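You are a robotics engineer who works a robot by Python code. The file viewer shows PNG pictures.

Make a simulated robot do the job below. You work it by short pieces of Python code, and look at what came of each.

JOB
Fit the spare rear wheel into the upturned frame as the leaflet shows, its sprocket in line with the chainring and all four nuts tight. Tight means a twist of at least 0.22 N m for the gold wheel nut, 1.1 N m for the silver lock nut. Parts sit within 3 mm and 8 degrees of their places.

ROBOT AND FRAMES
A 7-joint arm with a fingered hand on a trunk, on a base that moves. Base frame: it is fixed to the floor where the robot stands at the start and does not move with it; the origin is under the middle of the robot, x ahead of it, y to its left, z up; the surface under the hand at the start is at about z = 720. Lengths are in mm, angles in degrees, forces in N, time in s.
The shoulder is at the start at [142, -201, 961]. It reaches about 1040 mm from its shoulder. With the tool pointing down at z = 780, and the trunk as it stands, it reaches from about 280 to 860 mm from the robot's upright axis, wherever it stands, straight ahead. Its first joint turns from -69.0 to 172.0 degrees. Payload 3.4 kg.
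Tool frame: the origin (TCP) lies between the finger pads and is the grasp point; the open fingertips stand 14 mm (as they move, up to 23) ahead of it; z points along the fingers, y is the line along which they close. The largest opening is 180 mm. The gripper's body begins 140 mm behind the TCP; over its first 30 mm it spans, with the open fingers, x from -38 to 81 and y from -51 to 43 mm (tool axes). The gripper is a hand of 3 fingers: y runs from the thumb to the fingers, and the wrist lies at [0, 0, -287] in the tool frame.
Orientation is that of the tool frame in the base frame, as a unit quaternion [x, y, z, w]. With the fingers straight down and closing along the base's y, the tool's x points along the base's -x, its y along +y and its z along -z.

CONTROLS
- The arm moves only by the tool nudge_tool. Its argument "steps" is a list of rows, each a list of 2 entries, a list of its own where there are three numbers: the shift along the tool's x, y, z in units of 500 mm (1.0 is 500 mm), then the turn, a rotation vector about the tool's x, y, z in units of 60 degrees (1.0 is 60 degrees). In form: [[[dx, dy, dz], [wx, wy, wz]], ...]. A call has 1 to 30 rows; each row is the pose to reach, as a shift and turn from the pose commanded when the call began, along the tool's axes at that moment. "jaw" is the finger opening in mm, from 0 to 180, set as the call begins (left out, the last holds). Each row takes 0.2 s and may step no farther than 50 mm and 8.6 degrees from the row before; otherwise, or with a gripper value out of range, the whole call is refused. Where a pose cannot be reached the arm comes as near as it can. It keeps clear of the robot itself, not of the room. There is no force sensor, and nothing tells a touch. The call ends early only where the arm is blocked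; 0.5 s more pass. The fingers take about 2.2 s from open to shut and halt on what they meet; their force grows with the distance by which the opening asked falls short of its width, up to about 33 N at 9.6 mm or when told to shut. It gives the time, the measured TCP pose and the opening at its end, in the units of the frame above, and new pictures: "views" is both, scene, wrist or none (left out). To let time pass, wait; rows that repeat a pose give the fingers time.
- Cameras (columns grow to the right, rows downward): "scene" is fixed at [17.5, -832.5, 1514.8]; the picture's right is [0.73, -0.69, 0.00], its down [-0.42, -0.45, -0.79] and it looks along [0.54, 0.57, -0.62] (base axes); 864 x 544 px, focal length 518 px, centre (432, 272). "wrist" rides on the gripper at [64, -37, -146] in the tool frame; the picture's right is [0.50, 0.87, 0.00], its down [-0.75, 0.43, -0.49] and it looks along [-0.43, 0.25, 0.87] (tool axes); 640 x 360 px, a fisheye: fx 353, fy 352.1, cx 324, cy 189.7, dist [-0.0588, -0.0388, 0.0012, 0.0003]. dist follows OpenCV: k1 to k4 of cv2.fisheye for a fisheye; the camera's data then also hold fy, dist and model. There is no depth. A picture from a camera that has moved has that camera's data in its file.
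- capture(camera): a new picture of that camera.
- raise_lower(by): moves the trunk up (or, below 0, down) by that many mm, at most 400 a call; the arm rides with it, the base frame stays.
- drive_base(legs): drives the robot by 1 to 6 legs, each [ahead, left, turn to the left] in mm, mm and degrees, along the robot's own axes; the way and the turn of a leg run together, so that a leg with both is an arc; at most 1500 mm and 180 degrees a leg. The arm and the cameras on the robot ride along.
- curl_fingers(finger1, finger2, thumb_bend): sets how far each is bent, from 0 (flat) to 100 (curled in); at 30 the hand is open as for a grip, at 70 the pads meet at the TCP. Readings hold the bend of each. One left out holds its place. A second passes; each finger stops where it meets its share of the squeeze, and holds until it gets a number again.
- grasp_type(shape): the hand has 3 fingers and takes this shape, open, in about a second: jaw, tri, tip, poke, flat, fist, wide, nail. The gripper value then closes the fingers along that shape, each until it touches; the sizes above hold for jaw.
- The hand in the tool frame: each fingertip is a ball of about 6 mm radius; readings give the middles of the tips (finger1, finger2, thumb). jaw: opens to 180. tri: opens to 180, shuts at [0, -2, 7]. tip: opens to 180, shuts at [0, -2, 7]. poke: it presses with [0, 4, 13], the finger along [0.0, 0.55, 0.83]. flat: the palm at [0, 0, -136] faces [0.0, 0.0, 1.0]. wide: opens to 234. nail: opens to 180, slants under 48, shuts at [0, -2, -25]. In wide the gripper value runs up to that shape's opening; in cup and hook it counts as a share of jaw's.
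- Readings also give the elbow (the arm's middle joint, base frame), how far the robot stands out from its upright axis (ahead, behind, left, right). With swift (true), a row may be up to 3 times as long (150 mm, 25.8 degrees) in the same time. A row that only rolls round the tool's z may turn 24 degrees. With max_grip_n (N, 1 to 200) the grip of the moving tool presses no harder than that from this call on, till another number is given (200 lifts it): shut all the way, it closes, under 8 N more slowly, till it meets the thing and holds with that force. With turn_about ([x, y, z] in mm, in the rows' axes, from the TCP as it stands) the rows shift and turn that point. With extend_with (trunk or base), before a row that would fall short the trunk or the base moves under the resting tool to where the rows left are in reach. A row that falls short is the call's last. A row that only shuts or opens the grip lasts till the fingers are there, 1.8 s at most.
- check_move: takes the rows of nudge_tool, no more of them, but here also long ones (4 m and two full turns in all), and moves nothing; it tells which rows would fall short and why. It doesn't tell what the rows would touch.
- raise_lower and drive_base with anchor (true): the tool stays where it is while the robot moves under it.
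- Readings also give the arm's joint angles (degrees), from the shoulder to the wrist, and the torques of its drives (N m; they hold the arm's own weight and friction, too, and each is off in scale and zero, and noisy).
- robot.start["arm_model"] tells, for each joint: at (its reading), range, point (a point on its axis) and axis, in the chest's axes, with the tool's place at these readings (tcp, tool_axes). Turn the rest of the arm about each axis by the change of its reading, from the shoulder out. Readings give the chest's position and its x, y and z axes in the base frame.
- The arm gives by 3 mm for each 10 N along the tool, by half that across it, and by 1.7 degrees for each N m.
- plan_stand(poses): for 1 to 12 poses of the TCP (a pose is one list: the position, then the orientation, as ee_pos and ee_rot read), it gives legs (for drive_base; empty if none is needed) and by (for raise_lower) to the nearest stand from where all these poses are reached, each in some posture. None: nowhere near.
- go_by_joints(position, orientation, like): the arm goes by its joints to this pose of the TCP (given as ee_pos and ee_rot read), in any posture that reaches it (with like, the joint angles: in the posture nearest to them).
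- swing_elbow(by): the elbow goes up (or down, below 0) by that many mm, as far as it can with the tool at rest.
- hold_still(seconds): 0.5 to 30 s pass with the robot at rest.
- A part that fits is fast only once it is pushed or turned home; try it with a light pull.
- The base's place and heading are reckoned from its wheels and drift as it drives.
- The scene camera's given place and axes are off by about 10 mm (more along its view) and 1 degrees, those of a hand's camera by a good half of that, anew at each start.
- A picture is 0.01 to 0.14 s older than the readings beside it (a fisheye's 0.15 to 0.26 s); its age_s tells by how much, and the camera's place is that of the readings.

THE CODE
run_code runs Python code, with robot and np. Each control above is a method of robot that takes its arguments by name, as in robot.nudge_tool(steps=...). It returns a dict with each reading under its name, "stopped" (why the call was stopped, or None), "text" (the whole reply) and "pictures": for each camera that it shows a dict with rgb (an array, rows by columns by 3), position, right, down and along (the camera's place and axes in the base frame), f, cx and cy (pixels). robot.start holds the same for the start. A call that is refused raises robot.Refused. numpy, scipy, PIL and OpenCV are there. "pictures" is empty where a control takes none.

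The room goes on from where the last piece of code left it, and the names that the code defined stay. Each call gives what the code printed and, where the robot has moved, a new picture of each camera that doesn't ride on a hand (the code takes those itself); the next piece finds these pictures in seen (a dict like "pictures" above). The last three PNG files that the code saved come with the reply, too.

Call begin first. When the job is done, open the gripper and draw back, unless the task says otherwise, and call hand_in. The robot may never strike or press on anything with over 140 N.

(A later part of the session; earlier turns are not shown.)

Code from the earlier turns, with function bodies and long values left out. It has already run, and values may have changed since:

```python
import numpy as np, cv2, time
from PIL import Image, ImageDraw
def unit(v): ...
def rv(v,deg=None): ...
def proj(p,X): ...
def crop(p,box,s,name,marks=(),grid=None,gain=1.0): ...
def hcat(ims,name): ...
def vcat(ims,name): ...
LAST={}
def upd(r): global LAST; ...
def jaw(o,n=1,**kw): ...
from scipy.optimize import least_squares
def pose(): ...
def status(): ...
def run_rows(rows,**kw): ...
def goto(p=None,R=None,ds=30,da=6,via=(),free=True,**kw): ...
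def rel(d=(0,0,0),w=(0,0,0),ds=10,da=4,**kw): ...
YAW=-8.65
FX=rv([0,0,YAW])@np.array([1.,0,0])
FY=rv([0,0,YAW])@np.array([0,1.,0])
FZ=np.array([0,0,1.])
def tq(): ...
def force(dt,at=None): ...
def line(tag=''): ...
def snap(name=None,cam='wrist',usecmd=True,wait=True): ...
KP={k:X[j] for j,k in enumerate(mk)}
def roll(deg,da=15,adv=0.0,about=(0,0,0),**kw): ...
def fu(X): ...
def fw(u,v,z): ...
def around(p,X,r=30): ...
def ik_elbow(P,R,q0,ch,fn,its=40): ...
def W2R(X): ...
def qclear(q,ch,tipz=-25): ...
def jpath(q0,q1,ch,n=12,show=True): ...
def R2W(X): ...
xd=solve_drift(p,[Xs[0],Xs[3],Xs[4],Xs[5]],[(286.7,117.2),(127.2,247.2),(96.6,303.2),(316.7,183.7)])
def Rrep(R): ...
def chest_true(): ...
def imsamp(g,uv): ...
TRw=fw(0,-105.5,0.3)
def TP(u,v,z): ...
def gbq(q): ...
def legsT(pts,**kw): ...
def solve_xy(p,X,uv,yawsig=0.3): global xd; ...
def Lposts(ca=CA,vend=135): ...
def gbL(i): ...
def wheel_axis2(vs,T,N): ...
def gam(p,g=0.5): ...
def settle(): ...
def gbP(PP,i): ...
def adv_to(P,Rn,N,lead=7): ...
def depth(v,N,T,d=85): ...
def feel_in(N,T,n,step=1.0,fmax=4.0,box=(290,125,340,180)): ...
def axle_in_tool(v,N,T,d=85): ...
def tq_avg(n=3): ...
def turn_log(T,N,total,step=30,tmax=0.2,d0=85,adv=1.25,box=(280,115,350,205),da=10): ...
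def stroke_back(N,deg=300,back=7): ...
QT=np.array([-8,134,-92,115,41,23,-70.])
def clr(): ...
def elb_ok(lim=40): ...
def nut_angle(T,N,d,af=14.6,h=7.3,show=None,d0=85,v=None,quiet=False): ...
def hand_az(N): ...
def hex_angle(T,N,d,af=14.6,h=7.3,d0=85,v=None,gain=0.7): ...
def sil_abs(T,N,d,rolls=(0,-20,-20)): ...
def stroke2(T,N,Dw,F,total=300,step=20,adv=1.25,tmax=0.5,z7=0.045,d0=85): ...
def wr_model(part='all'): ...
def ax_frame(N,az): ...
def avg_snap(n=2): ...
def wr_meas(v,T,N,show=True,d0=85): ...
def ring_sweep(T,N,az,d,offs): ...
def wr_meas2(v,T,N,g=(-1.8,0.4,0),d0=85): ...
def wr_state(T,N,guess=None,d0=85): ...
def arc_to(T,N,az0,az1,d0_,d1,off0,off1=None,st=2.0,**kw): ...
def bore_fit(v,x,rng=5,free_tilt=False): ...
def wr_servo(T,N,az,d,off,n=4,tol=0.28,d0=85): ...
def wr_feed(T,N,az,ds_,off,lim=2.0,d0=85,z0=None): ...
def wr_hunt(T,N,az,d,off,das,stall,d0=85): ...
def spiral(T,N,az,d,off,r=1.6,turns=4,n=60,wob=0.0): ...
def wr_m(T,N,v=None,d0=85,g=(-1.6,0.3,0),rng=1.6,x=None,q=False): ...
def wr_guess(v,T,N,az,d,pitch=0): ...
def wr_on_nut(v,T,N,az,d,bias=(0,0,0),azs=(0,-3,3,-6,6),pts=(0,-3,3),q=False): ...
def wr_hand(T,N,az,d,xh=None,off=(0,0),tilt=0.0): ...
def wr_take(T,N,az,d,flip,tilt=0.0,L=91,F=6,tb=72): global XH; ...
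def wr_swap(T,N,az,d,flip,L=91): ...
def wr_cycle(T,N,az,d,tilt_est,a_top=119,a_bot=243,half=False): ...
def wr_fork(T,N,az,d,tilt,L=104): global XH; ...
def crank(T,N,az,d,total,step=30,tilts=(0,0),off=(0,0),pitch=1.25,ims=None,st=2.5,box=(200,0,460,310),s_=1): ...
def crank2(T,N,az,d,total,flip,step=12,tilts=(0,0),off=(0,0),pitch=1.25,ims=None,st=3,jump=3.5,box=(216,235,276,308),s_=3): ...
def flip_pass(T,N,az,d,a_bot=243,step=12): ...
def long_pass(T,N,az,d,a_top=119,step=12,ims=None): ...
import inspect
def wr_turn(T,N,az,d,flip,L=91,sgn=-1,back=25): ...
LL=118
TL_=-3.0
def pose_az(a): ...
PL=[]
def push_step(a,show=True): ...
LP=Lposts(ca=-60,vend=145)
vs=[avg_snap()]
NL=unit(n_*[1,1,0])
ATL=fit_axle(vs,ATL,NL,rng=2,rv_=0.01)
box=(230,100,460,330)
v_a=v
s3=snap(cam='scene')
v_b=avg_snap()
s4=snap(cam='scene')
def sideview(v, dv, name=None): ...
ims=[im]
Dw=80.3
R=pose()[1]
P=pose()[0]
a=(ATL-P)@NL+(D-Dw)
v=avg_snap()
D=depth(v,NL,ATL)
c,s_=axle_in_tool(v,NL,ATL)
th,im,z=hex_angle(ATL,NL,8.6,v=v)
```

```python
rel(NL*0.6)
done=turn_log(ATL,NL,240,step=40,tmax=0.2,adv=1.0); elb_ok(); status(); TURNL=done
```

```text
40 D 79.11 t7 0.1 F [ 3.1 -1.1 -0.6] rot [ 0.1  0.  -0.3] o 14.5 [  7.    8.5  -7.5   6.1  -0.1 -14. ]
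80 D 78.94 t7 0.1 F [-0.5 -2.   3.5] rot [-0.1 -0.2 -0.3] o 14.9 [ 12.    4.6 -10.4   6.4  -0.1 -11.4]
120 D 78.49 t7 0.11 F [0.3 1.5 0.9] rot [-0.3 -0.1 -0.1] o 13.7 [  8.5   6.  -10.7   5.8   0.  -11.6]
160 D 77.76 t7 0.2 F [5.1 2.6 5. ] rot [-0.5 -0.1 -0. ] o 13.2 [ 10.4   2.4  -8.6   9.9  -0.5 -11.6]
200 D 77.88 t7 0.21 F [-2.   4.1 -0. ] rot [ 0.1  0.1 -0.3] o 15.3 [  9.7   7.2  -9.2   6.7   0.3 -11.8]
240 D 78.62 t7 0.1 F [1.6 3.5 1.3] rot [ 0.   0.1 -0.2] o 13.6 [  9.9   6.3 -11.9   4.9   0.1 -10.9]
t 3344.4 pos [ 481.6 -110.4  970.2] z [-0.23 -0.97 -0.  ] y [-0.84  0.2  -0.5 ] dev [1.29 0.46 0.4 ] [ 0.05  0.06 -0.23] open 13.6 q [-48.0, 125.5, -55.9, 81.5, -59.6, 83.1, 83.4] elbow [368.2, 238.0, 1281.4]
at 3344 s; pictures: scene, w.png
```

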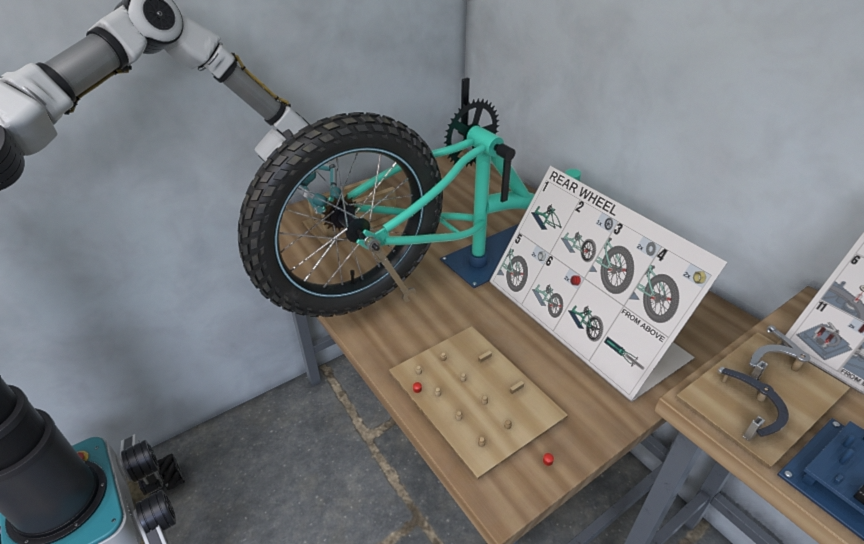

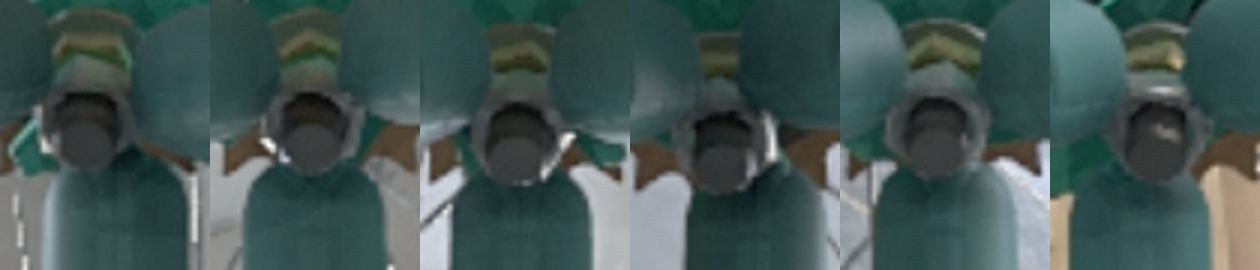

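```python
t0=tq_avg(2); o=[]
for i in range(4):
    rel(NL*0.8); v=snap(); o.append((round(depth(v,NL,ATL),1),round(force(tq()-t0)@NL,1)))
print('pull',o); rel(-NL*1.6)
stroke_back(NL,deg=240,back=7); clr()
th,im,z=hex_angle(ATL,NL,9.0); print(th,z,hand_az(NL)); hcat([im],'w.png'); status()
```

```text
pull [(np.float64(78.7), np.float64(0.2)), (np.float64(79.0), np.float64(-0.8)), (np.float64(79.1), np.float64(-0.9)), (np.float64(79.4), np.float64(-2.1))]
{'palm': (107, 'wall'), 'cam': (145, 'wheel'), 'fing': (42, 'frame'), 'upper': (165, 'wall'), 'elbow': (121, 'wall'), 'fore': (108, 'wall'), 'wrist': (104, 'wall')} elbow [-159.  326.  319.]
-4.0 9.0 -119.9999577507327
t 3355.2 pos [ 481.7 -102.5  968.6] z [-0.22 -0.97  0.  ] y [ 0.84 -0.19 -0.5 ] dev [-0.55 -0.02 -1.2 ] [0.   0.23 0.06] open 26.6 q [-24.3, 116.2, -55.9, 80.3, -78.1, 99.4, -150.8] elbow [376.7, 147.8, 1288.5]
at 3355 s; pictures: scene, w.png
```

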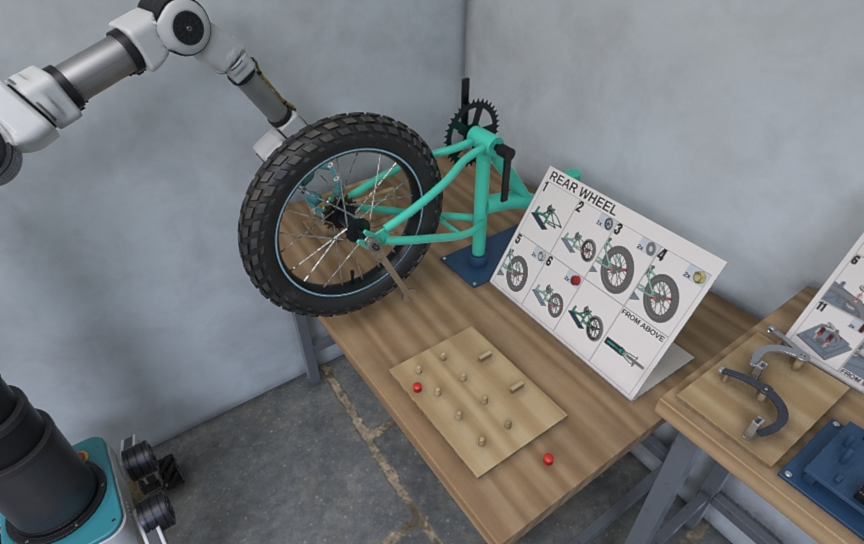

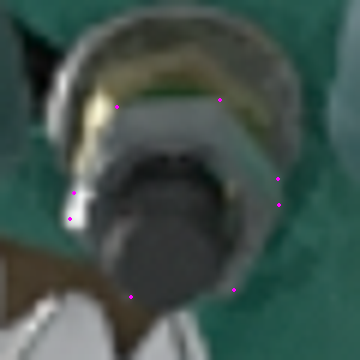

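```python
roll(-4,da=4)
done,ims=stroke2(ATL,NL,79.3,10,total=240,step=40,adv=1.0,tmax=0.4); TURNL+=done; hcat(ims[-7:],'w.png'); status(); print(TURNL)
```

```text
regrip at depth 78.65 axle in tool [-2.5 -2.6 -6.4] 5.3
 cmd [ 480.51 -110.02  969.8 ] dev [-0.51 -0.18  0.4 ] tq [ 5.37 19.19  0.2  -5.59 -0.28  0.18  0.03] tips [ 10.    6.1   7.2  -9.1   6.1   6.8   0.  -10.7   6.8] o 10.5
[(40, -0.0, [12, 10, 11]), (80, 0.04, [12, 11, 11]), (120, 0.13, [9, 13, 11]), (160, 0.14, [14, 10, 9]), (200, 0.07, [13, 9, 9]), (240, 0.06, [12, 6, 8])]
t 3376.4 pos [ 483.3 -109.3  967.1] z [-0.22 -0.98 -0.01] y [-0.87  0.2  -0.44] dev [ 2.94  1.37 -2.7 ] [ 0.33 -0.21  0.25] open 4.9 q [-46.2, 125.2, -55.8, 82.2, -61.2, 83.5, 80.7] elbow [367.2, 232.5, 1286.0]
480
at 3377 s; pictures: scene, w.png
```

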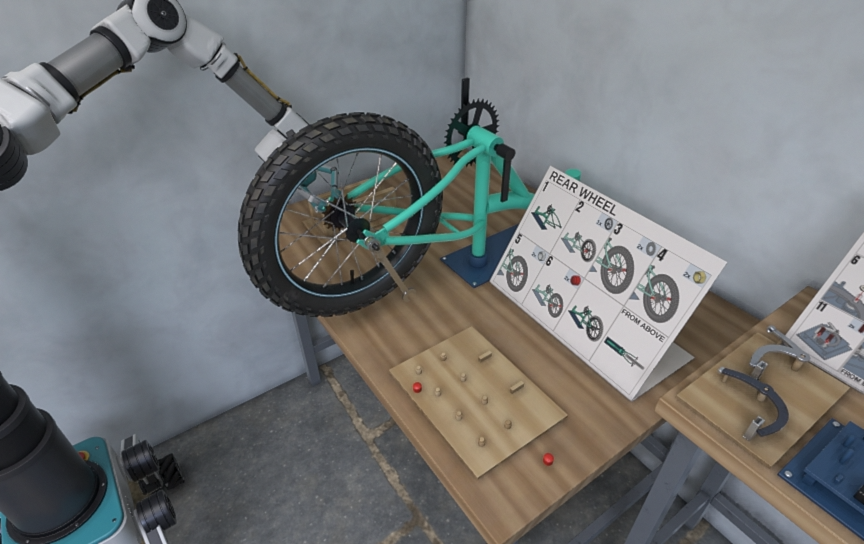

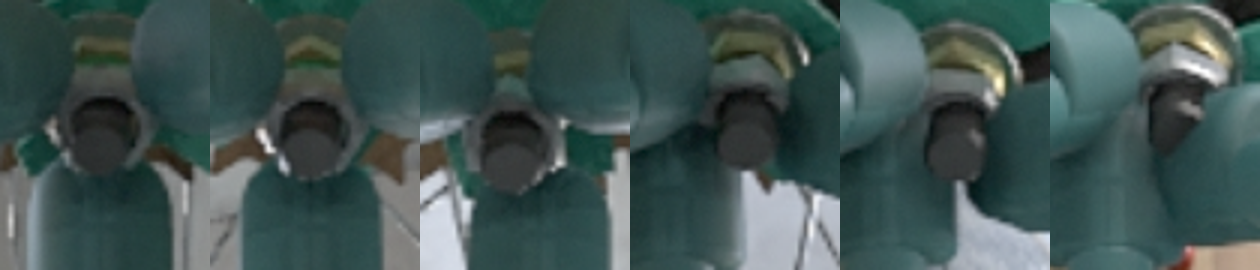

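```python
jaw(28,1,max_grip_n=6); stroke_back(NL,deg=236,back=7); clr()
a_,ims=sil_abs(ATL,NL,9.3,rolls=(0,20,20)); hcat(ims,'w.png'); status(); print(hand_az(NL))
```

```text
{'palm': (106, 'wall'), 'cam': (145, 'wheel'), 'fing': (43, 'frame'), 'upper': (166, 'wall'), 'elbow': (122, 'wall'), 'fore': (107, 'wall'), 'wrist': (104, 'wall')} elbow [-156.  322.  325.]
silver abs [ 2. 16. 20.] -> 13.3 depths [11.3, 10.3, 10.3]
t 3387.1 pos [ 482.6 -101.7  969.6] z [-0.23 -0.97  0.  ] y [ 0.96 -0.22  0.17] dev [ 0.66  2.15 -0.2 ] [-0.1   0.2  -0.13] open 27.8 q [-27.2, 117.3, -55.7, 80.3, -76.0, 97.6, -111.4] elbow [375.8, 157.5, 1294.1]
-79.99995775073273
at 3387 s; pictures: scene, w.png
```

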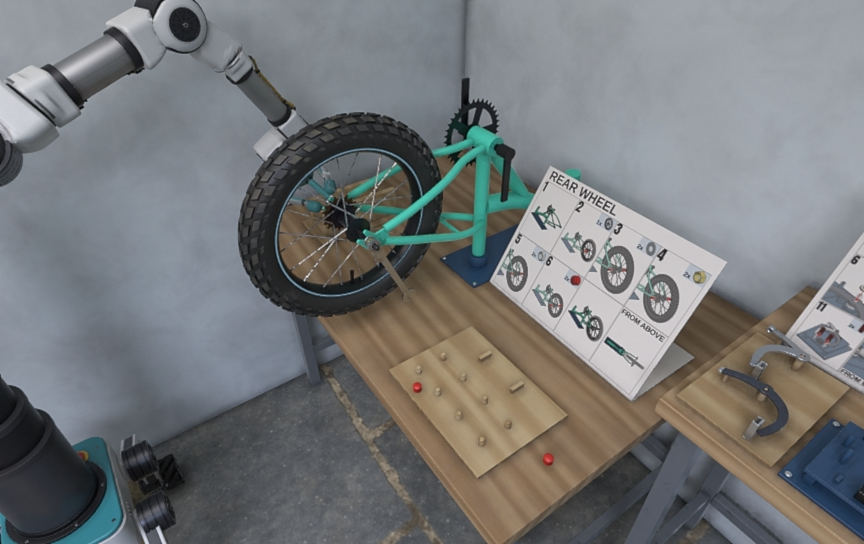

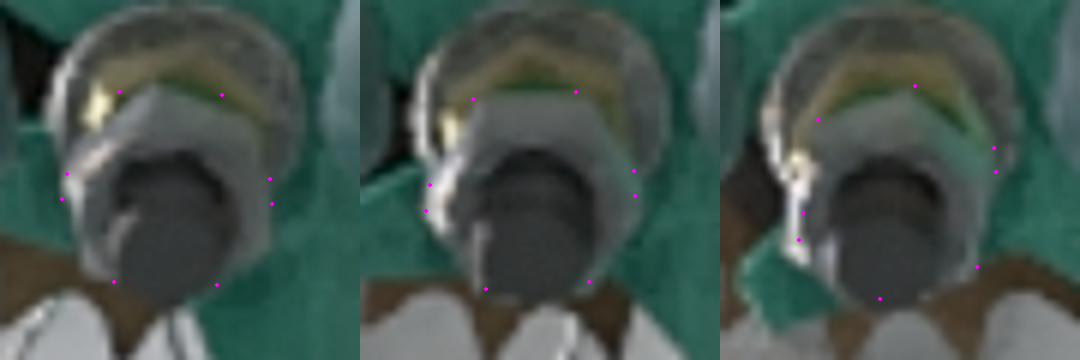

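```python
SILL=20.0; VALVE_L=avg_snap(); ATL_keep,NL_keep=ATL.copy(),NL.copy()
cht=chest_true(); Rd=rv(xd[3:])
print([j['range'] for j in robot.start['arm_model']['joints']] if isinstance(robot.start['arm_model'],dict) and 'joints' in robot.start['arm_model'] else robot.start['arm_model'])
def simL(flip,azs,L,ev=335,d=12,cht=cht):
    q=np.array([-27,117,-55,80,-76,98,0.])
    for az in azs:
        xh=np.array([(1 if flip else -1)*L,0,4.3,0,0,180. if flip else 0.]); P,R=wr_hand(ATL,NL,az,d,xh)
        q[6]=(az-180 if flip else az)-31
        q,e=ik_elbow(R2W(P),Rd@R,q,cht,lambda x:fu(x)[1]-ev); c=qclear(q,cht)
        print(az,np.round(q).astype(int),'err',np.round(e,1),{k:(round(v[0]),v[1][:3]) for k,v in c.items() if v[0]<90})
simL(False,range(-120,151,30),91); print(); simL(True,range(60,331,30),104)
```

```text
{'at': [38.53, 144.69, 10.78, 89.08, -32.99, 110.85, 98.82], 'range': [[-66.0, 170.0], [-23.0, 147.0], [-147.0, 147.0], [2.0, 144.0], [-164.0, 164.0], [-115.0, 115.0], [-172.0, 172.0]], 'point': [[16.0, -121.5, 0.0], [15.9, -196.4, 0.3], [-43.2, -262.7, 74.1], [-158.7, -412.5, 268.6], [-97.0, -414.5, 369.3], [60.9, -313.9, 535.7], [83.9, -314.4, 485.8]], 'axis': [[-0.002, -1.0, 0.0043], [-0.78, -0.0012, -0.6258], [-0.5118, -0.5743, 0.6389], [-0.4997, 0.804, 0.3224], [0.6905, 0.1449, 0.7087], [-0.1343, 0.9884, -0.0713], [0.4185, -0.0086, -0.9082]], 'slides': [False, False, False, False, False, False, False], 'tcp': [181.1, -316.4, 274.9], 'tool_axes': [[-0.9082, 0.0016, -0.4186], [0.005, 1.0, -0.0071], [0.4185, -0.0086, -0.9082]]}
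-120 [ -41  110  -41   81  -76   97 -142] err 0.0 {'palm': (76, 'sta'), 'fing': (47, 'whe'), 'fore': (75, 'sta'), 'wrist': (56, 'sta')}
-90 [ -51  107  -34   70  -77   97 -119] err 0.0 {'palm': (34, 'sta'), 'cam': (67, 'tab'), 'fing': (47, 'whe'), 'fore': (34, 'sta'), 'wrist': (30, 'sta')}
-60 [-56 107 -31  61 -76  97 -97] err 0.2 {'palm': (27, 'sta'), 'cam': (37, 'sta'), 'fing': (39, 'fra'), 'fore': (27, 'sta'), 'wrist': (14, 'sta')}
-30 [-52 108 -37  56 -75  97 -74] err 0.1 {'palm': (60, 'sta'), 'cam': (50, 'sta'), 'fing': (39, 'fra'), 'fore': (59, 'sta'), 'wrist': (26, 'sta')}
0 [-41 111 -48  57 -76  97 -47] err 0.2 {'fing': (37, 'fra'), 'wrist': (69, 'sta')}
30 [-30 116 -58  64 -76  97 -17] err 0.0 {'fing': (45, 'fra')}
60 [-23 123 -64  75 -76  97  16] err 0.1 {'fing': (42, 'fra')}
90 [-19 128 -65  86 -75  97  52] err 0.0 {'fing': (48, 'whe')}
120 [-18 129 -64  94 -75  97  89] err 0.0 {'fing': (47, 'whe')}
150 [-19 127 -61  99 -74  96 127] err 0.0 {'fing': (47, 'whe')}

60 [ -22  124  -64   74  -76   97 -165] err 0.0 {'fing': (39, 'fra')}
90 [ -18  129  -66   86  -75   97 -129] err 0.1 {'fing': (53, 'fra')}
120 [-17 131 -65  96 -75  97 -91] err 0.0 {'fing': (57, 'whe')}
150 [-18 128 -62 101 -74  96 -52] err 0.0 {'fing': (57, 'whe')}
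180 [-23 121 -56 100 -74  96 -16] err 0.1 {'fing': (57, 'whe')}
210 [-32 114 -48  92 -75  97  15] err 0.1 {'fing': (57, 'whe')}
240 [-44 109 -38  81 -76  97  40] err 0.1 {'palm': (75, 'sta'), 'fing': (57, 'whe'), 'fore': (74, 'sta'), 'wrist': (50, 'sta')}
270 [-57 107 -28  68 -76  97  61] err 0.2 {'palm': (25, 'sta'), 'fing': (52, 'tab'), 'fore': (25, 'sta'), 'wrist': (18, 'sta')}
300 [-63 106 -25  57 -76  97  82] err 0.2 {'palm': (15, 'sta'), 'fing': (47, 'fra'), 'fore': (15, 'sta'), 'wrist': (1, 'sta')}
330 [-59 107 -32  51 -75  97 104] err 0.2 {'palm': (54, 'sta'), 'fing': (47, 'fra'), 'fore': (53, 'sta'), 'wrist': (18, 'sta')}
at 3387 s; pictures: none, as the robot has not moved
```

```python
def leave_left():
    global LP
    LP=Lposts(ca=-60,vend=145); P,R=pose(); goto(LP[3][1],R,ds=8,free=False); roll(LP[3][0][6]-LAST['joint angles'][6],da=20); clr()
    for i in (3,2,1,0): gbL(i)
leave_left(); gbq(QT)
def tbase():
    b=LAST['robot x, y, heading']; return fu(R2W([b[0],b[1],0]))[:2]
print(tbase())
r=legsT([(-1085,tbase()[1]),(-1085,-392),(-725,-392)]); print(r['stopped']); settle(); line()
p=snap(); crop(p,(0,0,640,360),2,'w.png',marks=[proj(p,W2R(KP[k])) for k in ('bc1','bc2','bc3','peg','capA','capB')]); print({k:np.round(proj(p,W2R(KP[k])),1) for k in ('bc1','bc2','bc3','peg','capA','capB')})
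```

```text
{'palm': (67, 'wall'), 'cam': (172, 'stand'), 'fing': (69, 'wheel'), 'upper': (79, 'wall'), 'elbow': (38, 'wall'), 'fore': (58, 'wall'), 'wrist': (65, 'wall')} elbow [-188.  413.  309.]
t 3392.5 pos [492.  -65.2 970. ] z [-0.23 -0.97  0.  ] y [-0.84  0.2   0.5 ] dev [ 1.25 -0.79  0.6 ] [-0.13 -0.05 -0.09] open 27.8 q [-25.3, 115.4, -49.1, 77.4, -79.3, 105.4, 28.6] elbow [378.4, 149.6, 1284.7]
t 3394.1 pos [480.9 -41.3 924.6] z [-0.19 -0.8  -0.57] y [-0.91 -0.08  0.41] dev [ 0.26  0.24 -0.2 ] [-0.24  0.24  0.09] open 27.8 q [-9.9, 130.7, -68.7, 91.3, -58.3, 71.7, 22.0] elbow [329.4, 140.6, 1389.9]
t 3395.6 pos [485.2  -1.4 865. ] z [-0.09 -0.4  -0.91] y [-0.95 -0.25  0.21] dev [0.42 0.04 0.2 ] [-0.13  0.07 -0.03] open 27.8 q [-4.9, 137.2, -85.9, 101.9, -27.3, 39.3, -4.2] elbow [299.3, 124.8, 1431.2]
t 3397.6 pos [500.8  22.9 800.1] z [-0.  0. -1.] y [-0.96 -0.3   0.  ] dev [0.2  0.29 0.3 ] [0.04 0.25 0.26] open 27.8 q [-3.1, 131.7, -97.7, 112.0, 35.3, 24.7, -67.3] elbow [318.4, 99.5, 1403.6]
t 3398.5 pos [500.9  50.5 808.3] z [ 0.02 -0.   -1.  ] y [-0.95 -0.31 -0.02] dev [-0.02 -0.49 -0.36] [-0.17  0.13 -0.06] open 27.8 q [-5.0, 134.4, -93.8, 115.1, 37.1, 22.4, -67.4] elbow [312.1, 115.2, 1414.5]
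[-716.74  188.37]
base [-332.2, -440.6, 77.5] None
true base [-720.7 -404.7   81.9]
None
settle dev [ 1.75 -0.6  -2.15]
 cmd [ 363.12 -524.86  820.97] dev [-0.52  0.06  0.33] tq [ 1.85 19.31 -2.21 -4.77  0.6  -0.15  0.07] tips [ 18.2   9.8   7.7 -17.9  10.2   7.7   0.  -20.1   7. ] o 27.8
{'bc1': array([469.3,  51.7]), 'bc2': array([57. , 35.8]), 'bc3': array([166.8, 213. ]), 'peg': array([303.3,  65. ]), 'capA': array([440. , -95.4]), 'capB': array([212.1, 161. ])}
at 3410 s; pictures: scene, w.png
```

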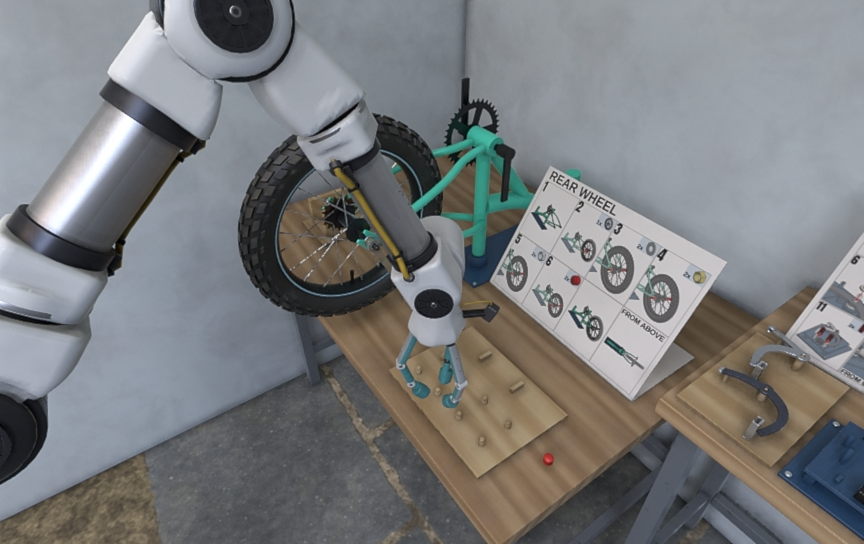

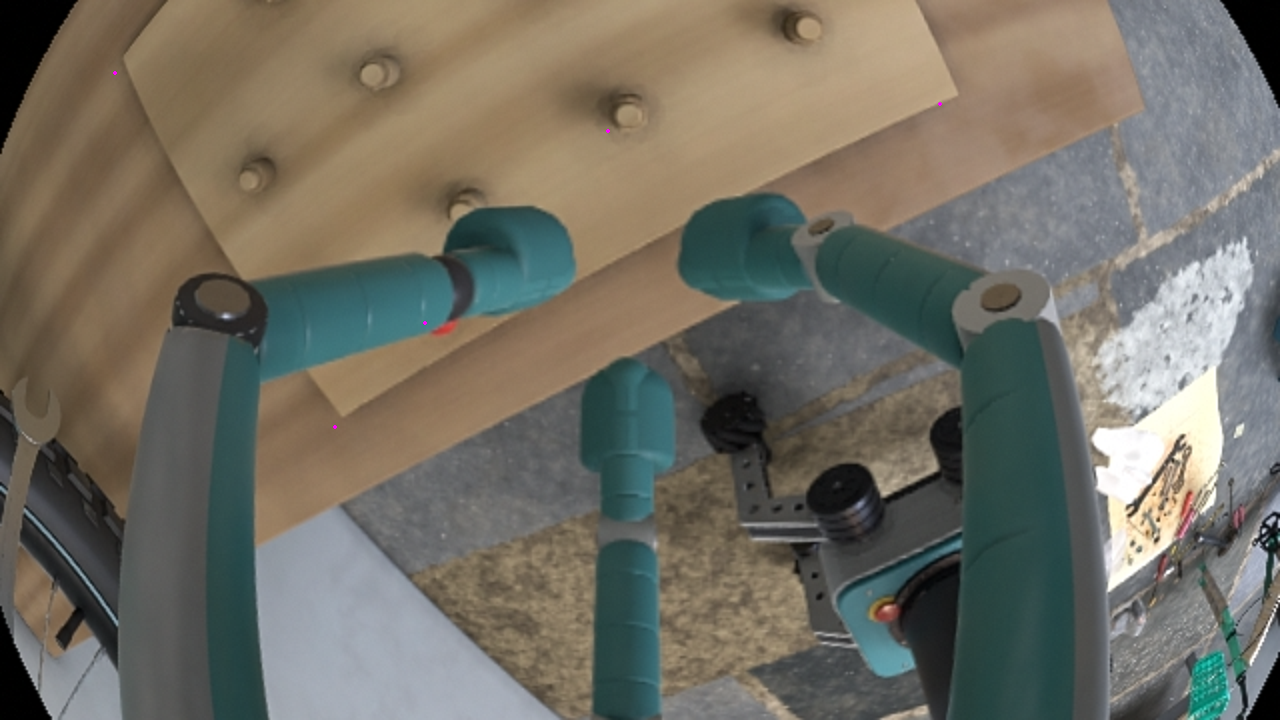

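```python
solve_xy(p,[KP[k] for k in ('bc1','bc2','bc3','peg')],[(479,47.7),(62.2,30),(171.5,208),(314,57.5)],yawsig=1)
cht=chest_true(); Rd=rv(xd[3:])
def WRposts(az=-114,L=91,back=45):
    """right side: tool-down over the board -> in front of the hanging wrench (normal grip)"""
    cht=chest_true(); W=ax_frame(-FY,az); Pe=TRw+W[:,0]*L-FY*back; out=[]; q0=np.array([3,126,-89,90,-2,40,-15.])
    for (u,v,z),t,ev,j7 in (((25,-290,830),90,-350,-15),((25,-255,850),62,-370,-64),((30,-205,872),32,-390,-85),(fu(Pe)+[0,0,969.6],0,-400,-100)):
        R=rv(-FX*t)@W; q0[6]=j7; q0,e=ik_elbow(fw(u,v,z-969.6),R,q0,cht,lambda x:fu(x)[1]-ev); out.append((q0.copy(),TP(u,v,z),Rrep(R)))
    return out
WP=WRposts(-114); q=np.array(LAST['joint angles'])
for i in range(4):
    w=jpath(q,WP[i][0],cht,n=6,show=False); print(i,np.round(WP[i][0]),np.round(fu(R2W(WP[i][1]))),{k:(round(v[0]),v[1]) for k,v in w.items() if v[0]<150}); q=WP[i][0]
```

```text
drift [ 5.59 89.8   0.    0.01 -0.01  4.54] res [0.8 1.8 0.6 0.5]
0 [  5. 130. -92.  96.   2.  34. -26.] [  25. -290. -140.] {'palm': (140, 'wheel'), 'fing': (121, 'table')}
1 [   9.  130. -103.  105.   54.   43.  -78.] [  25. -255. -120.] {'palm': (140, 'wheel'), 'fing': (119, 'table')}
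2 [  16.  120. -111.  101.   73.   70.  -96.] [  30. -205.  -98.] {'fing': (97, 'table')}
3 [  40.  103. -129.   88.   83.   95. -102.] [  37. -150.  -83.] {'palm': (117, 'table'), 'cam': (96, 'table'), 'fing': (60, 'table'), 'fore': (115, 'table'), 'wrist': (102, 'table')}
at 3410 s; pictures: none, as the robot has not moved
```

```python
for i in range(4): gbP(WP,i)
jaw(46)
ATR=W2R(TRw); NR=unit(-(rv(xd[3:]).T@FY)); AZ=-114; DW=12.7
v=avg_snap(); n_,yw=wheel_axis2([v],ATR,NR); print(YAW-yw, 'depth err',depth(v,NR,ATR)-85-(ATR-v['P'])@v['R'][:,2])
azm,tilt,C,Wm,uv=wr_on_nut(v,ATR,NR,AZ,DW,bias=(-1.8,0,0))
a=crop(gam(v,0.7),(180,0,460,310),2,None,marks=list(uv[::3])); b=crop(gam(v,0.7),around(v,ATR,30),8,None,marks=[proj(v,ATR)]); hcat([a,b],'w.png')
```

```text
t 3411.0 pos [ 416.2 -501.4  830.9] z [ 0. -0. -1.] y [-0.98 -0.19  0.  ] dev [0.17 0.87 0.8 ] [ 0.01 -0.01  0.22] open 27.8 q [6.9, 131.1, -92.5, 97.2, 0.4, 33.6, -25.6] elbow [174.6, -509.9, 1397.5]
t 3412.9 pos [ 425.  -468.9  849.6] z [ 0.11  0.46 -0.88] y [-0.97 -0.14 -0.19] dev [ 0.98 -0.71 -0.49] [-0.03  0.08 -0.01] open 27.8 q [12.2, 130.9, -104.1, 105.8, 51.4, 41.9, -76.9] elbow [169.4, -538.3, 1396.6]
t 3415.0 pos [ 439.5 -420.4  871.8] z [ 0.2   0.82 -0.53] y [-0.94  0.   -0.34] dev [-0.81  0.25 -0.27] [-0.03  0.06 -0.21] open 27.8 q [16.9, 120.8, -112.3, 102.1, 73.0, 69.8, -96.6] elbow [200.4, -557.5, 1336.2]
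t 3416.6 pos [ 459.8 -368.5  886.8] z [ 0.23  0.97 -0.  ] y [-0.89  0.21 -0.4 ] dev [ 0.23  0.68 -0.02] [-0.19  0.19 -0.12] open 27.8 q [35.6, 103.5, -126.5, 89.1, 83.9, 96.5, -102.5] elbow [233.1, -566.6, 1217.7]
axis yaw -13.48 pitch -0.14 dist 86.2 res 1.06
4.827378336730817 depth err 1.231323681641534
wrench az -114.1 tilt inward -2.5 ring off [-1.9 -0.4 13.8] score 22.93
at 3418 s; pictures: scene, w.png
```

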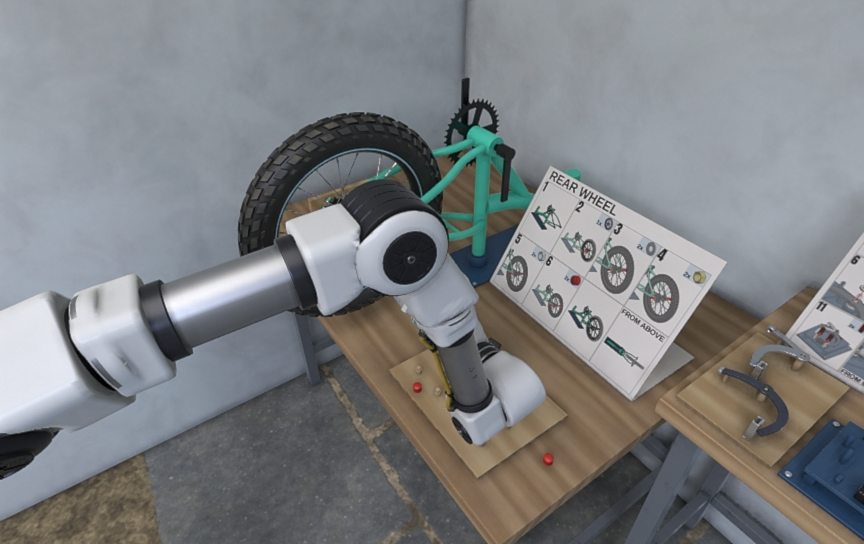

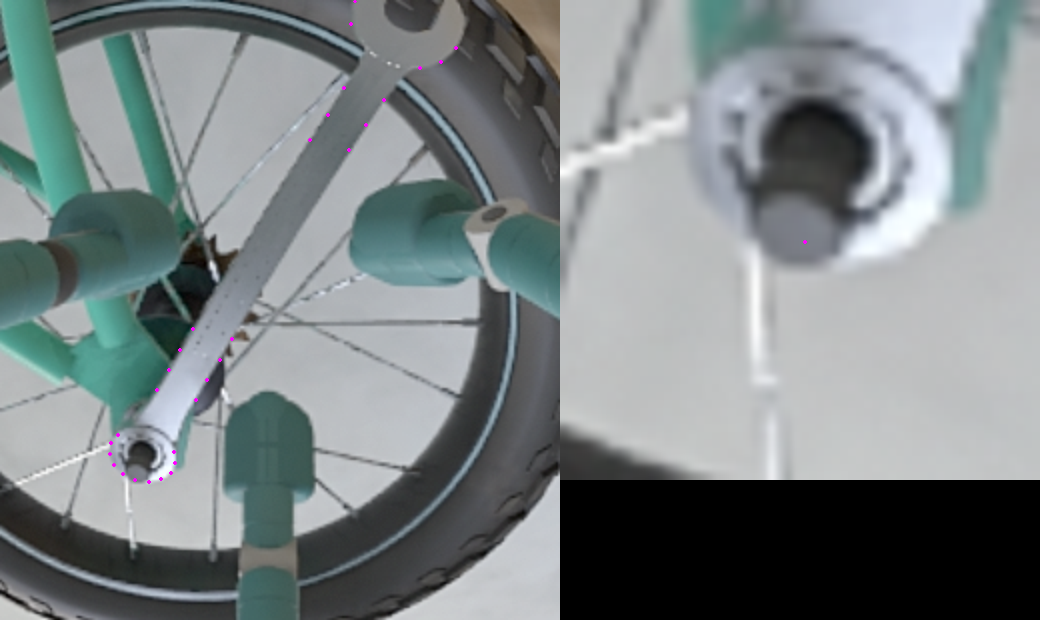

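```python
ATR=ATR-NR*1.2; NR=unit(unit(n_*[1,1,0])+NR); AZ=-114.1; DW=12.7
goto(*wr_hand(ATR,NR,AZ,DW-25,np.array([-91,-4.5,4.3,0,0,0.])),ds=5,free=False)
azm,tilt,v,uv=wr_turn(ATR,NR,AZ,DW,True,L=118,sgn=1)
wr_fork(ATR,NR,AZ,DW,TL_,L=LL); line()
run_rows([pose_az(AZ-2.5)]); run_rows([pose_az(AZ-1.7)]); B0=tq_avg(4); PL1=PL; PL=[]
ims=[crop(gam(avg_snap(),0.7),(200,0,460,260),2,None)]
for a in AZ+np.array([0.5,2,3.5,5,6.5,8,9.5,11]):
    Ft=push_step(a); AP=a
    if Ft>11.5: break
ims.append(crop(gam(avg_snap(),0.7),(200,0,460,260),2,None)); hcat(ims,'w.png')
```

```text
wrench az -112.9 tilt inward -7.0 ring off [-9.   0.3 12.6] score 14.21
 cmd [ 485.86 -325.42  864.62] dev [-1.36  0.52 -0.32] tq [-1.19 20.42  0.49 -4.46  0.41  0.72  0.08] tips [ 19.4  11.1   6.9 -19.7  12.5   7.7  -0.6 -23.5   7.5] o 34.6
az -113.6 Ft 0.1 N (r -0.1 ax -0.3) torque 0.02 dtq [-0.16 -0.5  -0.22 -0.02 -0.02  0.03  0.  ] fingers y [13.3 12.5] z [6.9 7.7] dev [0.2 0.4 0.8]
az -112.1 Ft 1.1 N (r -0.1 ax 0.4) torque 0.13 dtq [ 0.05 -1.08 -0.1   0.31 -0.34 -0.02 -0.03] fingers y [11.8 12.5] z [7.6 7.7] dev [ 0.2 -0.8 -0.3]
az -110.6 Ft 4.2 N (r -0.5 ax 0.4) torque 0.49 dtq [-0.2  -1.64  0.17  1.53 -1.25 -0.06 -0.04] fingers y [11.5 11.8] z [8.4 6.3] dev [-0.5 -3.5 -0.3]
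az -109.1 Ft 4.1 N (r -0.7 ax 0.8) torque 0.49 dtq [-0.07 -2.66  0.19  1.55 -1.25  0.05  0.01] fingers y [12.6 11.4] z [6.7 6.7] dev [ 0.3 -1.6 -0.8]
az -107.6 Ft 4.4 N (r -0.9 ax 0.8) torque 0.51 dtq [ 0.09 -2.75  0.03  1.44 -1.33  0.1   0.01] fingers y [11.2 12.4] z [8.1 6.8] dev [-0.7 -2.5 -1.2]
az -106.1 Ft 3.8 N (r -0.5 ax 1.3) torque 0.45 dtq [ 0.04 -2.57  0.42  1.43 -1.18  0.04  0.02] fingers y [11.3 11. ] z [7.5 6.3] dev [-0.8 -1.9 -0.6]
az -104.6 Ft 4.1 N (r -0.2 ax 1.4) torque 0.48 dtq [ 0.11 -2.76  0.36  1.61 -1.25 -0.03  0.02] fingers y [12.4 11.4] z [6.8 6.9] dev [-0.2 -1.7 -1.1]
az -103.1 Ft 4.1 N (r 0.1 ax 1.0) torque 0.48 dtq [-0.06 -2.43  0.27  1.79 -1.22 -0.11 -0.02] fingers y [12.4 11.4] z [6.8 6.9] dev [-1.5 -2.3 -0.4]
at 3448 s; pictures: scene, w.png
```

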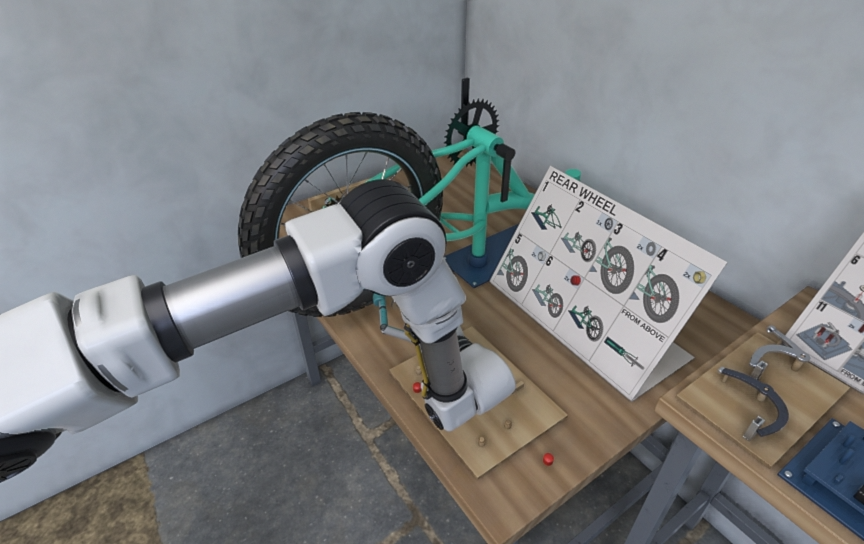

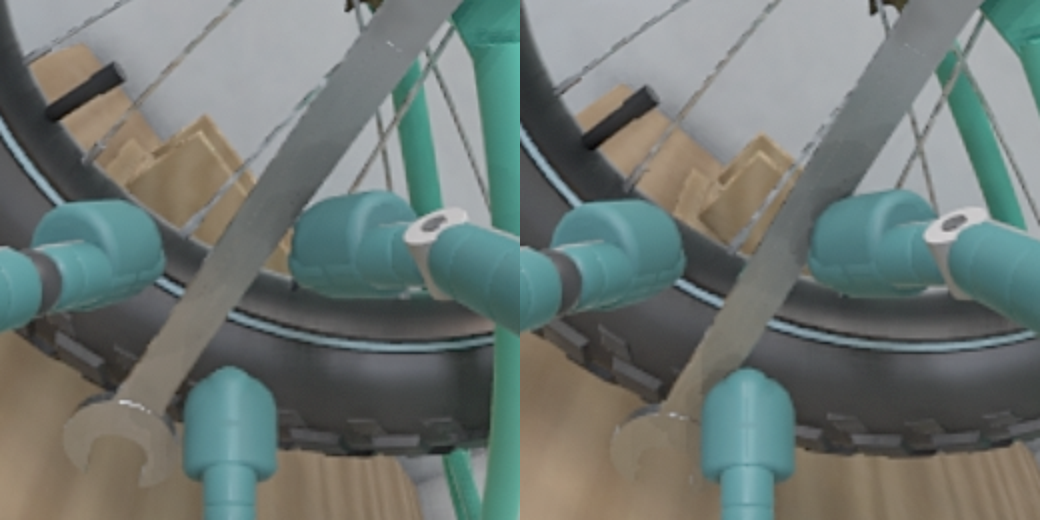

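```python
def valve(v,T,N,guess=None,rng=25,show=False):
    c=T-N*105.2; F0=ax_frame(N,0); A=np.arange(-180,180,0.25) if guess is None else np.arange(guess-rng,guess+rng,0.25); rr=np.arange(112,128,1.0); Ar=np.radians(A)
    X=c+rr[:,None,None]*(np.cos(Ar)[None,:,None]*F0[:,0]+np.sin(Ar)[None,:,None]*F0[:,1]); uv=proj(v,X.reshape(-1,3))
    ok=((uv[:,0]>2)&(uv[:,0]<637)&(uv[:,1]>2)&(uv[:,1]<357)).reshape(len(rr),-1).all(0)
    g=imsamp(v['rgb'].astype(np.float32),uv).reshape(len(rr),len(A),3).max(2).mean(0); g[~ok]=np.nan
    k=lambda w,o: np.roll(np.convolve(g,np.ones(w)/w,'same'),o)
    s=np.minimum(k(8,14),k(8,-14))-k(10,0); s=np.nan_to_num(s,nan=-99); s[:20]=-99; s[-20:]=-99; i=s.argmax()
    w=np.maximum(s[max(i-8,0):i+9]-s[i]*0.5,0); return float((A[max(i-8,0):i+9]*w).sum()/w.sum()),float(s[i])
print('valve before (25 mm back)',valve(v,ATR,NR,-80))
v1=avg_snap(); print('now',valve(v1,ATR,NR,-80))
for a in AP+np.array([1.5,3,4.5,6,7.5]):
    Ft=push_step(a); AP=a; v1=avg_snap(); print('   valve',np.round(valve(v1,ATR,NR,-80),1))
    if Ft>11.5: break
crop(gam(v1,0.7),(100,0,560,300),2,'w.png')
```

```text
valve before (25 mm back) (-84.78685709187563, 72.83445739746094)
now (-77.46821604059481, 70.40775241851807)
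az -101.6 Ft 6.3 N (r 0.6 ax 0.8) torque 0.74 dtq [-0.39 -3.1   0.26  2.79 -1.81 -0.27 -0.03] fingers y [11.5 11.7] z [8.3 8. ] dev [ 0.2 -2.6 -0.7]
   valve [-77.5  73.2]
az -100.1 Ft 7.5 N (r 0.0 ax 1.5) torque 0.89 dtq [-0.03 -4.06  0.47  3.08 -2.22 -0.07  0.04] fingers y [13.1 11.9] z [6.8 7.1] dev [-0.9 -2.5 -0.7]
   valve [-76.3  68.3]
az -98.6 Ft 10.0 N (r 0.0 ax 1.0) torque 1.19 dtq [-0.24 -4.6   0.46  4.15 -2.92 -0.04  0.08] fingers y [13.1 11.6] z [6.8 7.7] dev [-0.3 -2.5 -1.3]
   valve [-75.  60.]
az -97.1 Ft 11.8 N (r 0.2 ax 0.3) torque 1.39 dtq [-0.25 -5.59 -0.04  5.01 -3.35 -0.04  0.13] fingers y [13.1 11.4] z [6.8 6.8] dev [ 0.4 -4.4 -1.5]
   valve [-73.8  62.1]
at 3457 s; pictures: scene, w.png
```

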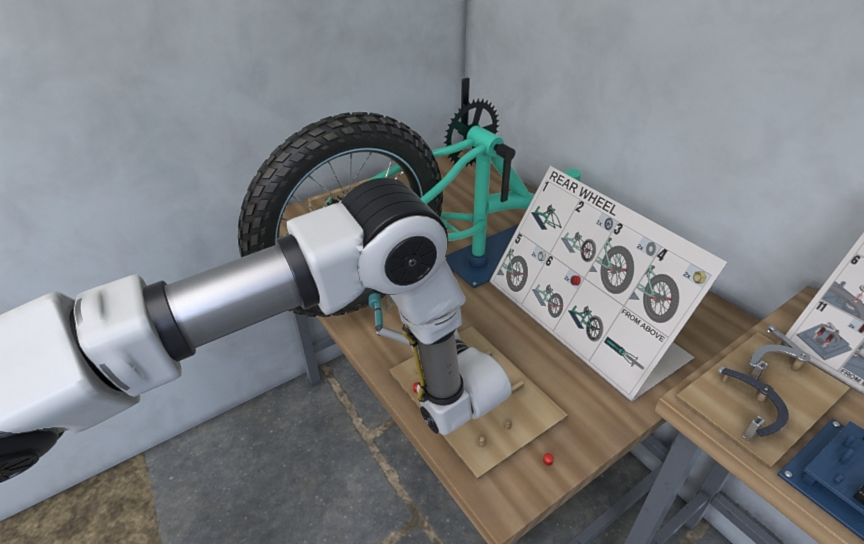

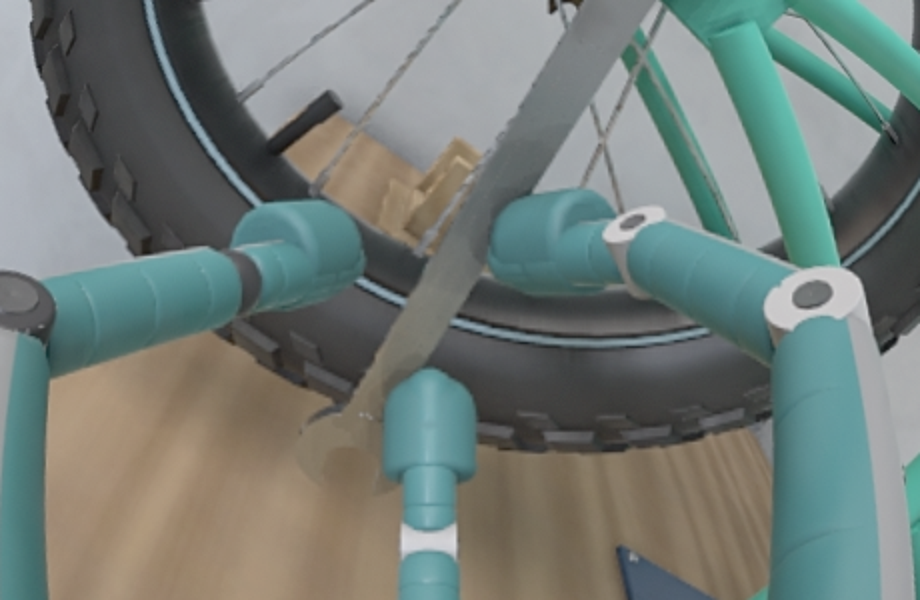

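```python
for k in (2,4,6,8,10):
    a=AP-k; run_rows([pose_az(a+1),pose_az(a)]); t=tq_avg(2); v1=avg_snap(); print('az %.1f F %.1f'%(a,ax_frame(NR,a)[:,1]@-force(t-B0)),'valve',np.round(valve(v1,ATR,NR,-80),1))
jaw(62,1,max_grip_n=8); rel(NR*25,ds=6); v1=avg_snap(); print('valve',valve(v1,ATR,NR,-80))
azm,tilt,v,uv=wr_turn(ATR,NR,-105,DW,False,L=91,sgn=-1); print('valve',valve(v,ATR,NR,-80)); status()
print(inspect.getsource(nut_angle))
# left gold nut and valve in the stored pictures
ims=[]
for nm,x in (('before',vs[0]),('before',vs[1]),('before',vs[2]),('after',v_b),('end',VALVE_L)):
    T_,N_=ATL_keep,NL_keep; F0=ax_frame(N_,0); gx,gy=np.meshgrid(np.arange(-14,14,0.1),np.arange(-14,14,0.1)); X=T_-N_*24+gx[...,None]*-F0[:,0]+gy[...,None]*-F0[:,1]
    uvv=proj(x,X.reshape(-1,3)).reshape(*gx.shape,2).astype(np.float32); ims.append(Image.fromarray(cv2.remap(gam(x,0.55)['rgb'],uvv[...,0],uvv[...,1],cv2.INTER_CUBIC))); print(nm,np.round(valve(x,T_,N_,-100),1))
hcat(ims,'w.png')
```

```text
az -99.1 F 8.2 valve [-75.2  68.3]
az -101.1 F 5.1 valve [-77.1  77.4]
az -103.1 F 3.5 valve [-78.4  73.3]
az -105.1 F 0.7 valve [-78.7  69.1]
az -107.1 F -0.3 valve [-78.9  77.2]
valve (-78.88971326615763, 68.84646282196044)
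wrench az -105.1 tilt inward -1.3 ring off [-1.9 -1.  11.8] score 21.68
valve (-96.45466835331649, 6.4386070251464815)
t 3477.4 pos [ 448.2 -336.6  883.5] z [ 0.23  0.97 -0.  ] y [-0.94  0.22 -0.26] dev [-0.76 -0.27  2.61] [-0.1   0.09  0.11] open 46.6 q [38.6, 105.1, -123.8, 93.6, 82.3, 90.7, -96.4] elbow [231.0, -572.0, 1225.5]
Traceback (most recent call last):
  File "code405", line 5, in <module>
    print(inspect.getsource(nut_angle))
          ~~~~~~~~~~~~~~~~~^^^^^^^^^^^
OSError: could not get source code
at 3477 s; pictures: scene
```

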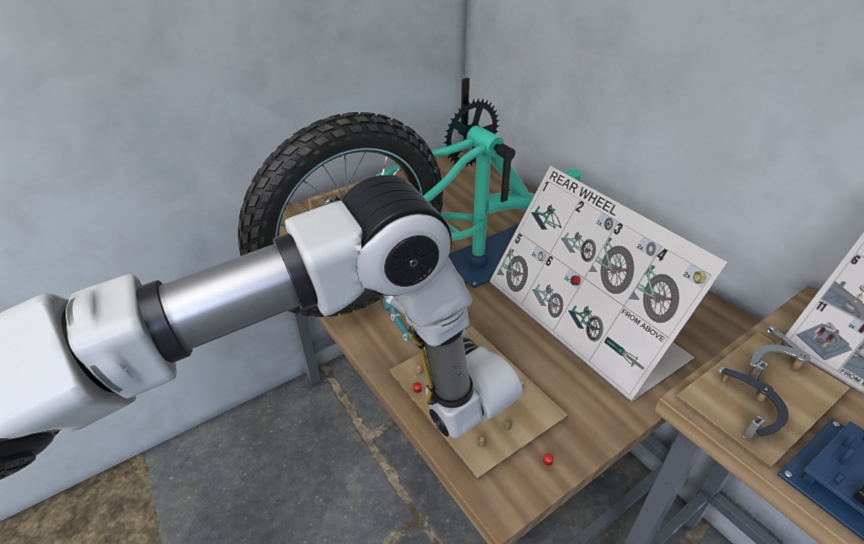

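```python
ims=[]
for nm,x in (('before',vs[0]),('before',vs[1]),('before',vs[2]),('after',v_b),('end',VALVE_L)):
    T_,N_=ATL_keep,NL_keep; F0=ax_frame(N_,0); gx,gy=np.meshgrid(np.arange(-14,14,0.1),np.arange(-14,14,0.1)); X=T_-N_*26+gx[...,None]*-F0[:,0]+gy[...,None]*-F0[:,1]
    uvv=proj(x,X.reshape(-1,3)).reshape(*gx.shape,2).astype(np.float32); ims.append(Image.fromarray(cv2.remap(gam(x,0.55)['rgb'],uvv[...,0],uvv[...,1],cv2.INTER_CUBIC))); print(nm,np.round(valve(x,T_,N_,-100),1))
    try:
        r_=nut_angle(T_,N_,22.4,v=x,quiet=True); R_=x['R']; z=R_[:,2]; a=unit(np.cross(FZ,z)); b=np.cross(z,a); print('  gold',r_ if np.isscalar(r_) else r_[0],'hand',round(np.degrees(np.arctan2(R_[:,0]@b,R_[:,0]@a))))
    except Exception as e: print(e)
hcat(ims,'w.png')
```

```text
before [-104.5   47.1]
  gold 6.0 hand 60
before [-104.7  111.1]
  gold -16.0 hand -10
code404:8: RuntimeWarning: invalid value encountered in scalar divide
  w=np.maximum(s[max(i-8,0):i+9]-s[i]*0.5,0); return float((A[max(i-8,0):i+9]*w).sum()/w.sum()),float(s[i])
before [ nan -99.]
  gold 2.0 hand -80
after [-94.3  95.3]
  gold 8.0 hand -120
end [ nan -99.]
  gold -2.0 hand -80
at 3477 s; pictures: w.png
```

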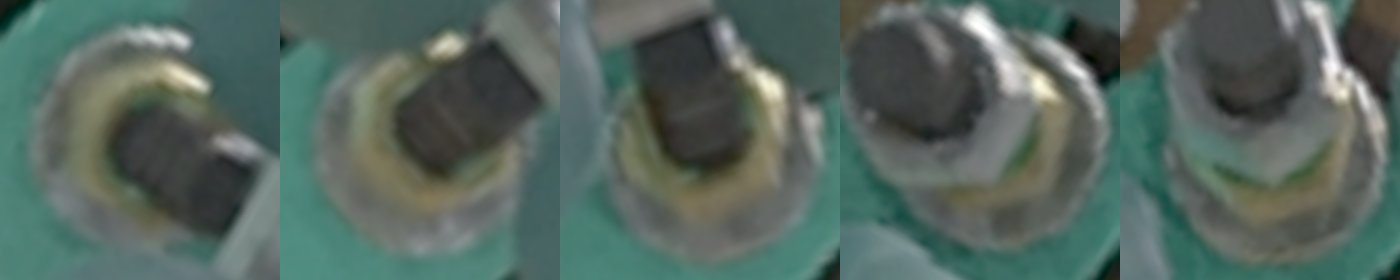

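```python
def wr_multi(views,T,N,az,d,tilt=0.0,rngs=(4,2.5,1.5,1.5),show=True):
    M,Nn=wr_model('all'); F0=ax_frame(N,0)
    Gs=[]
    for v in views:
        g=cv2.GaussianBlur(v['rgb'].astype(np.float32),(0,0),0.6); Gs.append(np.dstack([g.mean(2)*0.6,(g[...,0]-g[...,2])*1.5,(g[...,0]-g[...,1])*1.5]))
    def ps(x): return T-N*x[2]+ax_frame(N,az)@[x[0],x[1],0],ax_frame(N,x[3])@rv([0,-x[4],0])@rv([x[5],0,0])
    def pix(x,v,M_=M): c,R=ps(x); return proj(v,M_@R.T+c)
    x0=np.array([-1.5,0,d,az,tilt,0.]); x=x0.copy(); sig=np.array([1.2,1.2,1.5,4,5,3])
    for rg in rngs:
        D=[]
        for v,g in zip(views,Gs):
            uv=pix(x,v); tg=pix(x,v,M+np.cross([0,0,1],Nn)*0.5)-uv; n=np.c_[tg[:,1],-tg[:,0]]; n/=np.linalg.norm(n,axis=1)[:,None]
            ok=(uv[:,0]>6)&(uv[:,0]<633)&(uv[:,1]>6)&(uv[:,1]<353); S=np.arange(-rg,rg+.01,0.2)
            G=np.array([np.linalg.norm(imsamp(g,uv+n*(s+0.7))-imsamp(g,uv+n*(s-0.7)),axis=1)*np.exp(-0.5*(s/(rg*1.1))**2) for s in S]); D.append((v,uv+n*S[G.argmax(0)][:,None],n,np.minimum(G.max(0)/20,1)*ok))
        res=lambda x:np.concatenate([((pix(x,v)-t)*n).sum(1)*w/0.35 for v,t,n,w in D]+[(x-x0)/sig]); x=least_squares(res,x,loss='soft_l1').x
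    print('multi: off',np.round(x[:2],1),'d %.1f az %.1f tilt %.1f roll %.1f'%tuple(x[2:]),'res %.2f'%np.median(np.abs(res(x)[:-6])*0.35),'depth at 91: %.1f'%(x[2]+91*np.sin(np.radians(x[4]))))
    if show: hcat([crop(gam(v,0.7),(150,0,500,330),1.3,None,marks=list(pix(x,v)[::2])) for v in views],'w.png')
    return x
AZ=-105.1; DW=12.0
P0,R0=pose(); W=ax_frame(NR,AZ); views=[]
for dy,dx in ((-35,12),(45,12),(0,12)):
    goto(P0+W[:,1]*dy+W[:,0]*dx,R0,ds=12,free=False); views.append(avg_snap())
xm=wr_multi(views,ATR,NR,AZ,DW,-1.3); xm=wr_multi(views,ATR,NR,AZ,DW,-3.5,show=False); xm=wr_multi(views,ATR,NR,AZ,DW,1,show=False)
print([round(depth(v,NR,ATR)-85-(ATR-v['P'])@v['R'][:,2],1) for v in views])
```

```text
multi: off [-1.7 -1. ] d 11.4 az -104.8 tilt -0.1 roll -1.9 res 0.29 depth at 91: 11.2
multi: off [-1.6 -1. ] d 11.5 az -104.8 tilt -0.3 roll -1.2 res 0.28 depth at 91: 11.1
multi: off [-1.8 -1. ] d 11.3 az -104.8 tilt -0.1 roll -2.2 res 0.30 depth at 91: 11.1
[np.float64(-0.9), np.float64(-0.3), np.float64(0.2)]
at 3484 s; pictures: scene, w.png
```

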